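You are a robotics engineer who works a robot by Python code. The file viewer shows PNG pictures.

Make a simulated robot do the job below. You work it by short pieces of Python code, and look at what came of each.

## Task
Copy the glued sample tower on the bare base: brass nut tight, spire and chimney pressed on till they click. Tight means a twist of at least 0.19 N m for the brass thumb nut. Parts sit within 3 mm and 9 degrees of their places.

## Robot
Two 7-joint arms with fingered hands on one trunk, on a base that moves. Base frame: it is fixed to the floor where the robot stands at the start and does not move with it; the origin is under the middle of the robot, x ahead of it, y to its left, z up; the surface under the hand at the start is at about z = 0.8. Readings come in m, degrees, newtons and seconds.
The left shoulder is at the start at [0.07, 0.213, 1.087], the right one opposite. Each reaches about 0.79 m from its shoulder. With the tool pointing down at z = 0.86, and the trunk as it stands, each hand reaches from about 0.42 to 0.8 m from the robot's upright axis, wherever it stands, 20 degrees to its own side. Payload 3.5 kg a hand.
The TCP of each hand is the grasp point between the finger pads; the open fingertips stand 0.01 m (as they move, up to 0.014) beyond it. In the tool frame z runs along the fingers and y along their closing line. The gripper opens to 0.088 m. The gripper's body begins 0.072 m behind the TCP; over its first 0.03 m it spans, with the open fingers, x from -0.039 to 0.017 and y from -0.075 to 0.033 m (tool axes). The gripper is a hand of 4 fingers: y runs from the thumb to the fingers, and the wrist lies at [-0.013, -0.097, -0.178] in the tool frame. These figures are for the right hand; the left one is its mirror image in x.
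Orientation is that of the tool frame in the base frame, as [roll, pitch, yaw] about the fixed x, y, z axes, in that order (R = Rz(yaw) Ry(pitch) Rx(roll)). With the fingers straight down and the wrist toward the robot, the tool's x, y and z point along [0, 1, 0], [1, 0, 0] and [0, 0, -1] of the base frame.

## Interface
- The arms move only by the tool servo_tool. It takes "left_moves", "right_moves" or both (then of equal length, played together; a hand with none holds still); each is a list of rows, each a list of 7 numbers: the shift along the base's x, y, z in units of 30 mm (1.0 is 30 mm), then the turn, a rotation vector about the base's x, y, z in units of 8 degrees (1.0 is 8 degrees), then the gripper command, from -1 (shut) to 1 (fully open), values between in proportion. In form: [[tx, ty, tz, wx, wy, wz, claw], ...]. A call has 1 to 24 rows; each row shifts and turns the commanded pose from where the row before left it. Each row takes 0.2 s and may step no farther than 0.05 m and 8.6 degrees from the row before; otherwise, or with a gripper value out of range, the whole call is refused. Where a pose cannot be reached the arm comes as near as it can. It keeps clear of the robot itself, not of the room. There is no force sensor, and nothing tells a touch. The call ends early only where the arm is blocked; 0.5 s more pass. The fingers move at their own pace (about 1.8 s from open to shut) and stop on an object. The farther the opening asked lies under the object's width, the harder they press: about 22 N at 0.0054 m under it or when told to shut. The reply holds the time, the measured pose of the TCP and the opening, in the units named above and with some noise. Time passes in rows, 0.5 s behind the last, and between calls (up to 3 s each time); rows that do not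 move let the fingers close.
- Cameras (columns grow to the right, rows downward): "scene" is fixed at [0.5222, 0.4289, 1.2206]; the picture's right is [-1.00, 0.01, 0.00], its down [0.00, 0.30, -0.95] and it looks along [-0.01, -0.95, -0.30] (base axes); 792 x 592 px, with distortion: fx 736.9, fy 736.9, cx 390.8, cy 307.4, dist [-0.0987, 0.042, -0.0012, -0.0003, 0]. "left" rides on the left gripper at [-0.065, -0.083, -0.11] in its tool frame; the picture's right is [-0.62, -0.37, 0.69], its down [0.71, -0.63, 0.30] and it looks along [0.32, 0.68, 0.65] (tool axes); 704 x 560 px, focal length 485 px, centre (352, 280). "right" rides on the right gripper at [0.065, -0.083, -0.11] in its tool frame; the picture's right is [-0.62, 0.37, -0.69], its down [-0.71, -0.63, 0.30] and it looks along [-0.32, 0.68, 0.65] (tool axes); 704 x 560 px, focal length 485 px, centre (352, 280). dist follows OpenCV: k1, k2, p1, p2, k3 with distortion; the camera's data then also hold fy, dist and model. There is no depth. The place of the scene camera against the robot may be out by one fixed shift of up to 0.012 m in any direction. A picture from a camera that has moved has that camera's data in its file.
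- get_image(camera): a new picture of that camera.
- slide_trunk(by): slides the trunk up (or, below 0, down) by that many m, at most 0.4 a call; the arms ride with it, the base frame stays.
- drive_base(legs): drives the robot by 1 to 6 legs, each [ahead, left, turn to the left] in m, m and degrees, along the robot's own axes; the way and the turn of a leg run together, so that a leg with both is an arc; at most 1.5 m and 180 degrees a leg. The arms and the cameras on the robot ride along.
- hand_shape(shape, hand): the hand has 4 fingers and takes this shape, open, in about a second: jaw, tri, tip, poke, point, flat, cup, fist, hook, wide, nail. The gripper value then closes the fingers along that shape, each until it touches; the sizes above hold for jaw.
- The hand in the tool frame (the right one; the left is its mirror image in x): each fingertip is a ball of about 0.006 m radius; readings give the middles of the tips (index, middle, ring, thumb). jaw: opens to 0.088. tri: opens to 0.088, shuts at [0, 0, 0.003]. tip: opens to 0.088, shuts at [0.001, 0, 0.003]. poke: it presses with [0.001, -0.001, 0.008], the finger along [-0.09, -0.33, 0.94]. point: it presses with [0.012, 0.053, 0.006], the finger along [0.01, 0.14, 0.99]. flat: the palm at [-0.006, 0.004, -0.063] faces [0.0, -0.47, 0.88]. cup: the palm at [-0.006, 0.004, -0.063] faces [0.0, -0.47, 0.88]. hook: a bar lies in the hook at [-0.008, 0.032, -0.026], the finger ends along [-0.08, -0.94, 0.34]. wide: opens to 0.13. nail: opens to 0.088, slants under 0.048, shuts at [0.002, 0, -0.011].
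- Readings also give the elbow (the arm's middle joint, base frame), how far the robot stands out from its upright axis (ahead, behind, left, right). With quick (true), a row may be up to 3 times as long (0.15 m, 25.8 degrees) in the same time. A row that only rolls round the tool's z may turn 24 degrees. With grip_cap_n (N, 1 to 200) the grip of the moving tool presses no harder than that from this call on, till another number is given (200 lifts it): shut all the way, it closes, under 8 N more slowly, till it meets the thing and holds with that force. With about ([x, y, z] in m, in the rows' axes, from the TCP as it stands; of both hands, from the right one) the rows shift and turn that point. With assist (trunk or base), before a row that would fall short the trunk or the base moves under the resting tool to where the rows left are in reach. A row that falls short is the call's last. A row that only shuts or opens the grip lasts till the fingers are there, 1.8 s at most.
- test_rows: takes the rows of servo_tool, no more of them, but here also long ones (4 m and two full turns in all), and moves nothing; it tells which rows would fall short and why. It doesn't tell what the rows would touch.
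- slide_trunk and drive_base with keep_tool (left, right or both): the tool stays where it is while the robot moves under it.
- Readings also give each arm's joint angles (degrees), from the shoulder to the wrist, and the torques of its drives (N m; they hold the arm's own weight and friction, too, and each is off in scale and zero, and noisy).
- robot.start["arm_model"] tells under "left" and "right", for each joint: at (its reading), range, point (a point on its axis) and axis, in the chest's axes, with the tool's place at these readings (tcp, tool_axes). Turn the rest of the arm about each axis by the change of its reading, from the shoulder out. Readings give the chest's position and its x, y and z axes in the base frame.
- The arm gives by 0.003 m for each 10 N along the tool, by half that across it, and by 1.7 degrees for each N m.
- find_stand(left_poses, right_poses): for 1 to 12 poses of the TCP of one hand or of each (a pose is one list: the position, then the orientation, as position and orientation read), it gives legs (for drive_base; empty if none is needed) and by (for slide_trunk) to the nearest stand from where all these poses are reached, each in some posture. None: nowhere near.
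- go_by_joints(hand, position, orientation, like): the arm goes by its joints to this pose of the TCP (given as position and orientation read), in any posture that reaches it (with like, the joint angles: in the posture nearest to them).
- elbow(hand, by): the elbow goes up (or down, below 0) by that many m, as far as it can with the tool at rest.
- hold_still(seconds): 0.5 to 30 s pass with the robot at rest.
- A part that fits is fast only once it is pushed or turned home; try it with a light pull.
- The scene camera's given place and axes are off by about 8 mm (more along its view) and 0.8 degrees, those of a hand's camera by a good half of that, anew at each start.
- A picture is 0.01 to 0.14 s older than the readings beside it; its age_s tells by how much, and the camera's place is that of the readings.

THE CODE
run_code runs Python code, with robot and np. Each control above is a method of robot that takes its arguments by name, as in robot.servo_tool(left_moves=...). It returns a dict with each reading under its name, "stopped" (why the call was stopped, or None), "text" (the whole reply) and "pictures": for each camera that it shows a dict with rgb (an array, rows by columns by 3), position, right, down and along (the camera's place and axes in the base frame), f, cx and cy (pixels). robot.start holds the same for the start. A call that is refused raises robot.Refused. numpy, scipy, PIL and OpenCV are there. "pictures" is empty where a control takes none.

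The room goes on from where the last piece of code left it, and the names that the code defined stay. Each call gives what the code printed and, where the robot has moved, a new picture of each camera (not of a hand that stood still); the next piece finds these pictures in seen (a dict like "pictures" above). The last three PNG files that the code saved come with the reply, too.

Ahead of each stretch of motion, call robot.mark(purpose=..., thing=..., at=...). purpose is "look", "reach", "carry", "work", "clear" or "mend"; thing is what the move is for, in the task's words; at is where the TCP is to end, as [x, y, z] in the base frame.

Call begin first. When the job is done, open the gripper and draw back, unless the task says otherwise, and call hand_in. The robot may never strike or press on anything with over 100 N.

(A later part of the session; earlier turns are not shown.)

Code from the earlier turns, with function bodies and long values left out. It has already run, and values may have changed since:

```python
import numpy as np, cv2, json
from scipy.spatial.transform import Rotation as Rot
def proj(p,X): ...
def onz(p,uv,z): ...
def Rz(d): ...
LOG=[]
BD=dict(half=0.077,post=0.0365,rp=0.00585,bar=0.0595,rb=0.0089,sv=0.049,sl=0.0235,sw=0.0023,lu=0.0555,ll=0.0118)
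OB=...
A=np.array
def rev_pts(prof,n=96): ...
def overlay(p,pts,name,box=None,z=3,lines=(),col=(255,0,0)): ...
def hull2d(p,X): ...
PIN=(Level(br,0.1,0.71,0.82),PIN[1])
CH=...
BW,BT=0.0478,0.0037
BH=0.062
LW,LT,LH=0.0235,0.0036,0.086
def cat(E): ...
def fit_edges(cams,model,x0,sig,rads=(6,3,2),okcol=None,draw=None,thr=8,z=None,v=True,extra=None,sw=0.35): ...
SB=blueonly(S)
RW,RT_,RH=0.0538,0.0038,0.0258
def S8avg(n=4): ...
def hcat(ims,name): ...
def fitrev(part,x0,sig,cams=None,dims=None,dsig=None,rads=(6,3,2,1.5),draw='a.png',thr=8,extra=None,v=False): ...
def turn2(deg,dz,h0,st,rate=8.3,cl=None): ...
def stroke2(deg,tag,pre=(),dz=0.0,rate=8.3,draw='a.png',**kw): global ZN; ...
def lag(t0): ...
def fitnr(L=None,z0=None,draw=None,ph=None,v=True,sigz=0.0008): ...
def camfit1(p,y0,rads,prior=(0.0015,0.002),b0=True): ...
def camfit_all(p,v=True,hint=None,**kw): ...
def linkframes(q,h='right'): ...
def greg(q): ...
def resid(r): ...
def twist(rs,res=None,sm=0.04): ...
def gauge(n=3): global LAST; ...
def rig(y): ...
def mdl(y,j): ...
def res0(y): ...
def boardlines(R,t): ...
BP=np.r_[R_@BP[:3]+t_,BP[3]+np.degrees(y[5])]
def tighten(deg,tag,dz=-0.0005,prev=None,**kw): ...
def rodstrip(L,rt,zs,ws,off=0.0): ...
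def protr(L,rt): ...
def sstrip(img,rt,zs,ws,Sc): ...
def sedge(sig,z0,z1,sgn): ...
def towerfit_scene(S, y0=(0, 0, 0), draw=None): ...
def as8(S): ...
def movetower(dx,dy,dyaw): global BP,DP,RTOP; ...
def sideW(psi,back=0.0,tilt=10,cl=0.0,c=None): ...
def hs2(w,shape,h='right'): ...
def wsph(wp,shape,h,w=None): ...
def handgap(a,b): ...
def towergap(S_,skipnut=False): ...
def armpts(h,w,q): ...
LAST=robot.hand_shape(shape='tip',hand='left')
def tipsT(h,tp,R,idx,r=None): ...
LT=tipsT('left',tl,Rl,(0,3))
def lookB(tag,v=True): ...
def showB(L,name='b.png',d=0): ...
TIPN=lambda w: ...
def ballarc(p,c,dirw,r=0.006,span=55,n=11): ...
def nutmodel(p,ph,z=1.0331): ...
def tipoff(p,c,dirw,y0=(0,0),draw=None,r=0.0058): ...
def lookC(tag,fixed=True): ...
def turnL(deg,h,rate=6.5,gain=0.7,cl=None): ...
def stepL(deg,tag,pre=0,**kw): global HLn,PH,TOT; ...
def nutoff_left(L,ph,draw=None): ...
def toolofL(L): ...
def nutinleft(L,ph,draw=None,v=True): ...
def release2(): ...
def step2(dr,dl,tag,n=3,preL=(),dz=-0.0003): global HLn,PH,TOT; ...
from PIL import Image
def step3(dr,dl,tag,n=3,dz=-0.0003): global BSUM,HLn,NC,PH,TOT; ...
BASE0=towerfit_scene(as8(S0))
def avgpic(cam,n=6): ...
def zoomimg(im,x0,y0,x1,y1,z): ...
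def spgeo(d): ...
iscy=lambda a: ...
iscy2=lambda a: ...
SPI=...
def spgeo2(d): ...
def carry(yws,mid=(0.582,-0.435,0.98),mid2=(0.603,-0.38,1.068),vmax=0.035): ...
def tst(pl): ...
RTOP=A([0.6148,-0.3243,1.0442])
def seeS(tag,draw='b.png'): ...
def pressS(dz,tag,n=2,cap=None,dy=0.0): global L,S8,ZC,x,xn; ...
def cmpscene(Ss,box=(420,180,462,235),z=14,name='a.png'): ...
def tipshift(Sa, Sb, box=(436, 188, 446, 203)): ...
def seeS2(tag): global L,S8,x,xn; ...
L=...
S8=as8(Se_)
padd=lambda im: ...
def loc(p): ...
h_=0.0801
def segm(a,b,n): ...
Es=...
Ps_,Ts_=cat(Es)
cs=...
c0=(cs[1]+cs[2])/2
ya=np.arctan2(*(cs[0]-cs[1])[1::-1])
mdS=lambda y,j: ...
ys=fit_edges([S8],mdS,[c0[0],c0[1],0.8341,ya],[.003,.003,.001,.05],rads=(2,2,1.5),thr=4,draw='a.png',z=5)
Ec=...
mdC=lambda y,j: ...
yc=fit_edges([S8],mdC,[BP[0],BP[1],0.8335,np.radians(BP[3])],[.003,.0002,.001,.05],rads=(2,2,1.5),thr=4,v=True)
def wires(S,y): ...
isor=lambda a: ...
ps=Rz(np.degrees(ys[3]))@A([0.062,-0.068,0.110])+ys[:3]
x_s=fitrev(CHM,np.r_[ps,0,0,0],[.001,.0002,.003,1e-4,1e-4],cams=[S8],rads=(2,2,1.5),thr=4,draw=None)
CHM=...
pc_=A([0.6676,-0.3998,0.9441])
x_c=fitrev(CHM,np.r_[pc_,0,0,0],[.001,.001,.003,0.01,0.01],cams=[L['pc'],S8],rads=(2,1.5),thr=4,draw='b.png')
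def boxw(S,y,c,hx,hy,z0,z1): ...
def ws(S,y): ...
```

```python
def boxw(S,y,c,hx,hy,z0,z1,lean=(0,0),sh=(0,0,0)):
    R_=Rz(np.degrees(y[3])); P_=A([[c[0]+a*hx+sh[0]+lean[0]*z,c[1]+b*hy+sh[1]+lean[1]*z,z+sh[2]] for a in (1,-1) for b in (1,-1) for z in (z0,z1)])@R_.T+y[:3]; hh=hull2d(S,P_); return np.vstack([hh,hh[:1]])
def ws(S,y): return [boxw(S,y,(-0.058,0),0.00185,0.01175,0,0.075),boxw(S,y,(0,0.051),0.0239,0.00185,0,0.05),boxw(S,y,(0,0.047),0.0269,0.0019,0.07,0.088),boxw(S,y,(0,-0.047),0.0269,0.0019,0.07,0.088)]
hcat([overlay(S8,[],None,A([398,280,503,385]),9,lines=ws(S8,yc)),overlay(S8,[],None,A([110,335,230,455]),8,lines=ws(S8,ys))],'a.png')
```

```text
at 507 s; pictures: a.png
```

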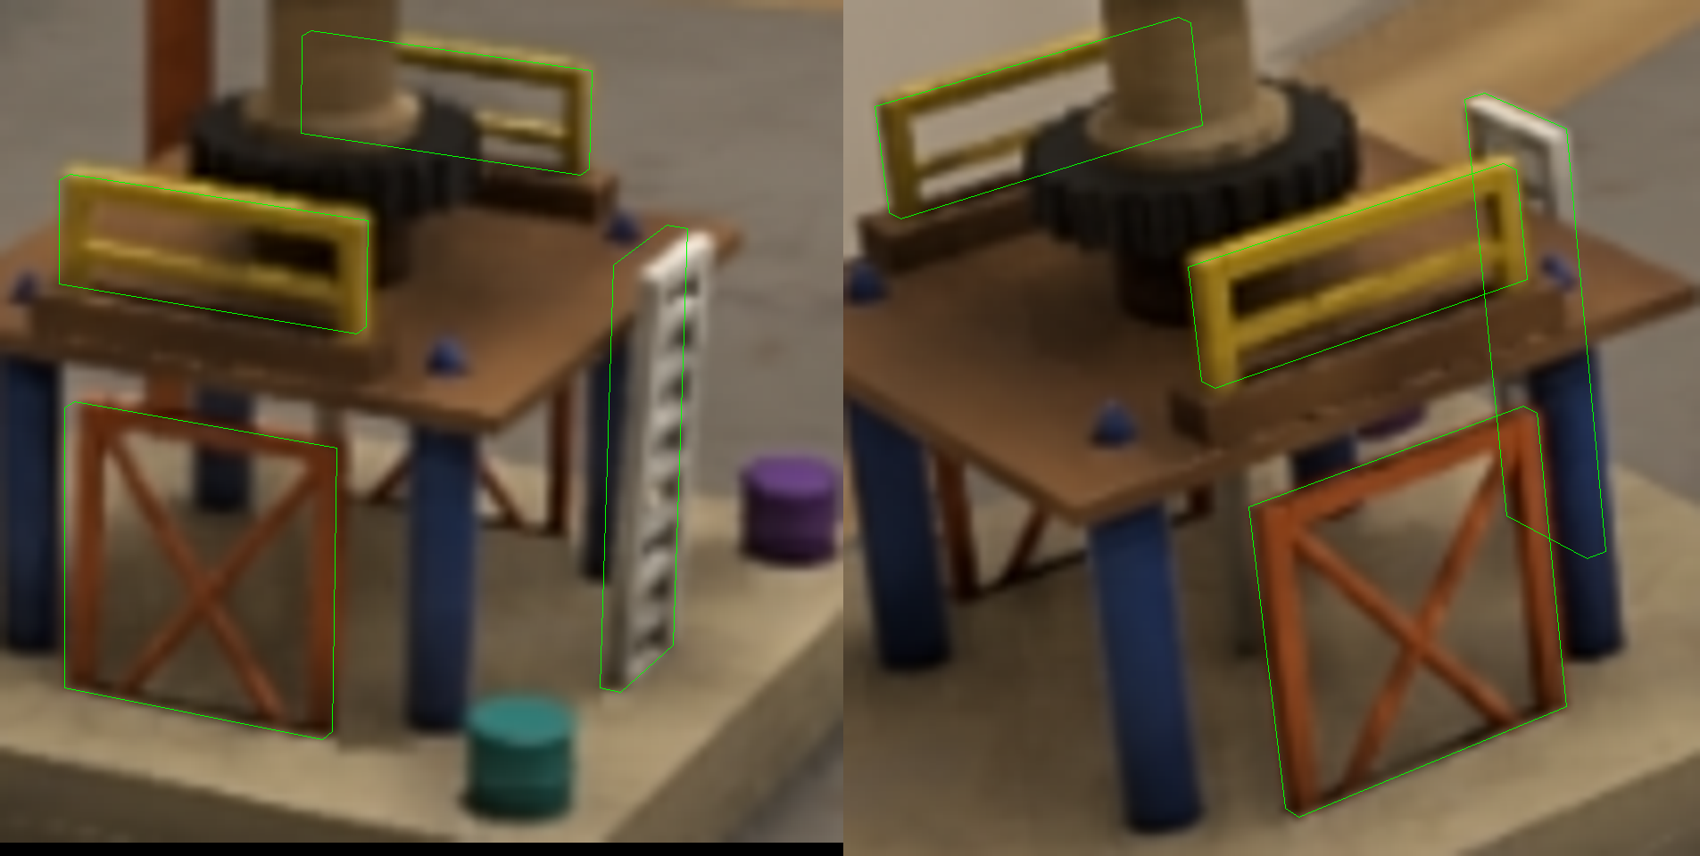

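```python
S8=S8avg(20)
Rb_=Rz(np.degrees(yc[3]))
def ladpts(y):
    # y: shift x at the board, lean about y, shift y, shift z, half thickness
    t=y[4]; w=0.01175; E=[segm([t,w,0.004],[t,w,0.072],24),segm([-t,-w,0.004],[-t,-w,0.072],24),segm([t,w,0.075],[t,-w,0.075],5),segm([t,-w,0.075],[-t,-w,0.075],2)]
    P_,T_=cat(E); Ry_=Rot.from_euler('y',y[1]).as_matrix()
    return (P_@Ry_.T+A([-0.058+y[0],y[2],y[3]]))@Rb_.T+yc[:3],T_@Ry_.T@Rb_.T
isw=lambda a:(a.min(1)>105)
yl=fit_edges([S8],lambda y,j:ladpts(y),[-0.0005,np.radians(-2.6),0,0,0.002],[.001,.03,.0004,.0005,.0002],rads=(1.5,1.5),thr=4,draw='a.png',z=9)
print('ladder: shift at board mm',yl[0]*1000,'lean deg',np.degrees(yl[1]),'centre offset mm',(yl[0]+np.sin(yl[1])*0.032)*1000,'top',(yl[0]+np.sin(yl[1])*0.075)*1000)
def brpts(y,sy=1):
    w=0.0239; t=0.0019; E=[segm([w,t,0.003],[w,t,0.048],14),segm([-w,-t,0.003],[-w,-t,0.048],14),segm([w,-t,0.05],[-w,-t,0.05],14)]
    P_,T_=cat(E); Rx_=Rot.from_euler('x',y[1]).as_matrix()
    return (P_@Rx_.T+A([y[0],0.051*sy+y[2],y[3]]))@Rb_.T+yc[:3],T_@Rx_.T@Rb_.T
yb=fit_edges([S8],lambda y,j:brpts(y),[-0.0006,np.radians(3),-0.0003,0],[.001,.03,.0003,.0005],rads=(1.5,1.5),thr=3,draw='b.png',z=9,okcol=lambda a,b,m,j:(a[:,0]>a[:,1]*1.5)^(b[:,0]>b[:,1]*1.5))
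print('near brace: along slot mm',yb[0]*1000,'lean deg',np.degrees(yb[1]),'centre offset mm',np.hypot(yb[0],yb[2]-np.sin(yb[1])*0.019)*1000)
```

```text
fit [ 0.0003 -0.0535  0.0001 -0.0005  0.0014] 
 sd*1e3 [0.24 4.55 0.38 0.27 0.08] n [53] rms 0.26
ladder: shift at board mm 0.2646210154844657 lean deg -3.0678822441051556 centre offset mm -1.4479890393562742 top -3.7493088005485187
fit [-0.0005  0.0864 -0.0002 -0.0006] 
 sd*1e3 [ 0.25 14.52  0.29  0.26] n [38] rms 0.23
near brace: along slot mm -0.5262959391230877 lean deg 4.950967124529159 centre offset mm 1.9252904372595008
at 507 s; pictures: a.png, b.png
```

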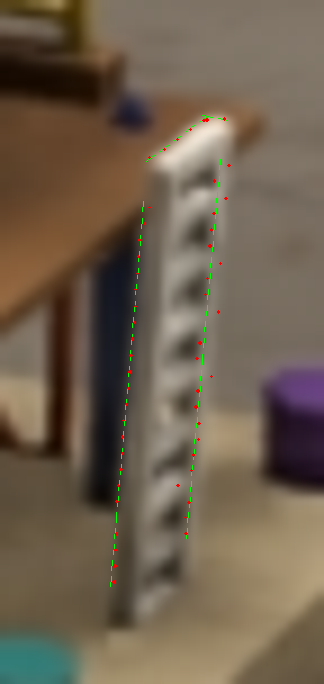

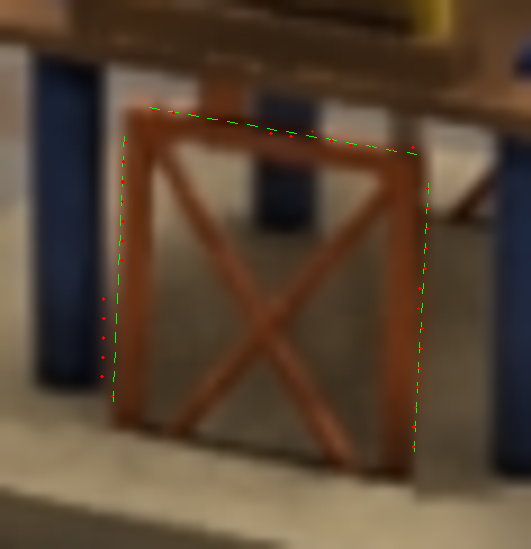

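```python
LOG[-1]['pc']=L['pc']
xf=fitnr(draw='a.png',sigz=0.0004)
Sb=dict(S8); Sb['position']=S8['position']+A([0.0005,0,0.00055])
x=fitrev(SPI,[RTOP[0],RTOP[1],1.0336,0,0,0],[.002,.002,.002,0.05,0.05],cams=[L['pc'],Sb],rads=(3,2,1.5),thr=4,v=False,draw='b.png')
print('spire-nut mm',((x[:3]-xf[:3])*1000).round(2), 'widths',LAST['right_grip_width'],LAST['left_grip_width'])
print('base moved since last model',((towerfit_scene(S8,BASE0)-BASE0)*[1000,1000,57.3]).round(2))
Image.fromarray(np.hstack([robot.start['pictures']['scene']['rgb'],S8['rgb']])).save('c.png')
```

```text
fin yaw 25.08 axis off mm [-0.07  0.36] nut z 1.03384 phase 5.8 rel hand 0.8 n 14 e 0.17 nut in tool mm [105.29  49.97  67.11]
part [ 0.6146 -0.3239  1.0341] tilt [2.32 0.75] TCP-part mm (along,left,up) [ -50.13 -105.53   66.44] off rod [ -0.25   0.42 -10.1 ] 
spire-nut mm [-0.18  0.05  0.26] widths 0.0804 0.0424
base moved since last model [0.01 0.1  0.  ]
at 507 s; pictures: a.png, b.png, c.png
```

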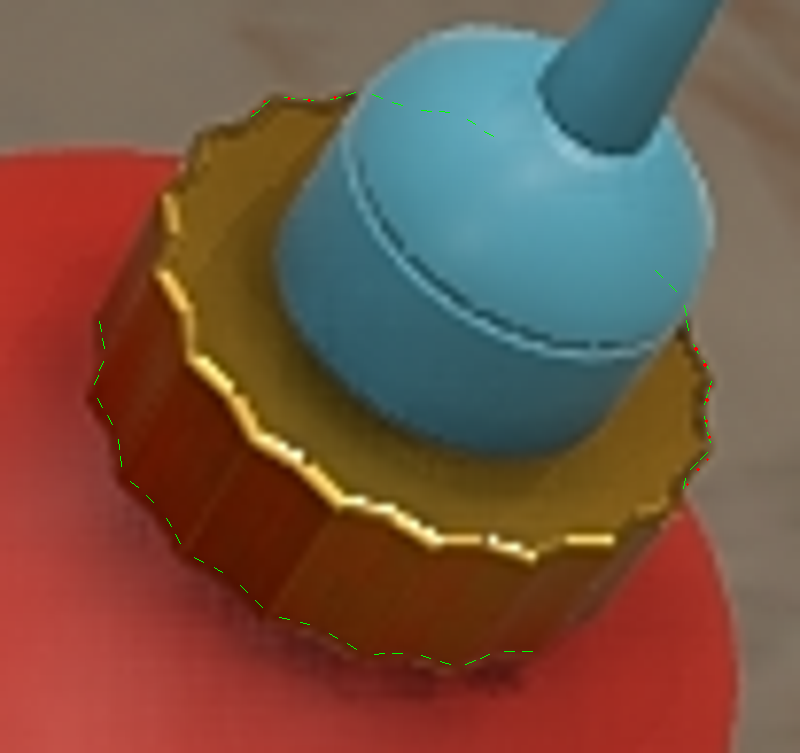

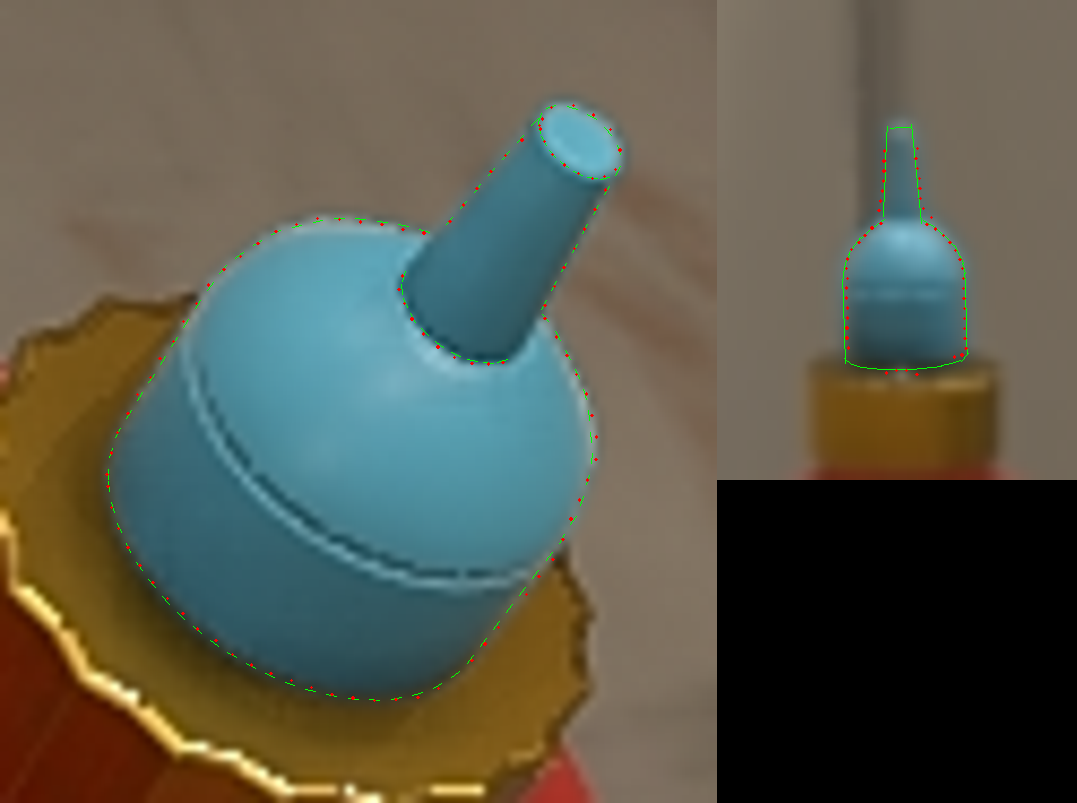

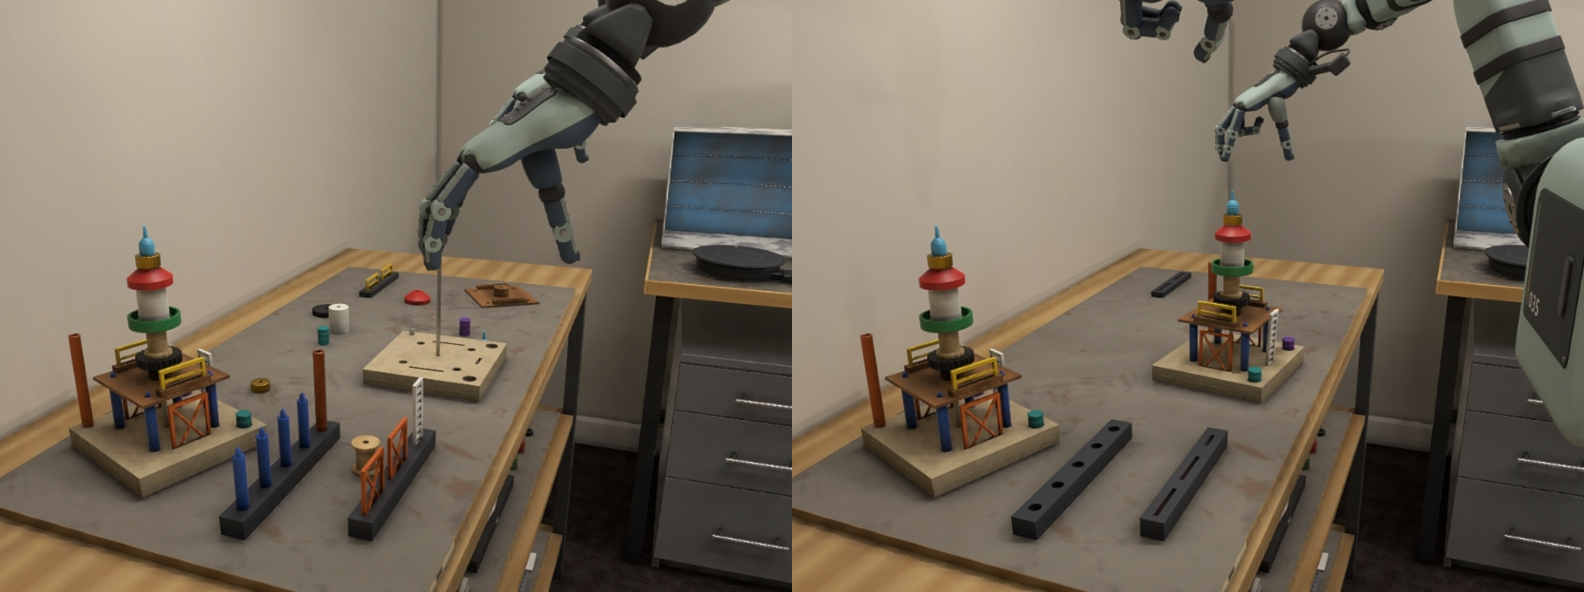

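Request:
hand_in()

```text
Handed in.
```

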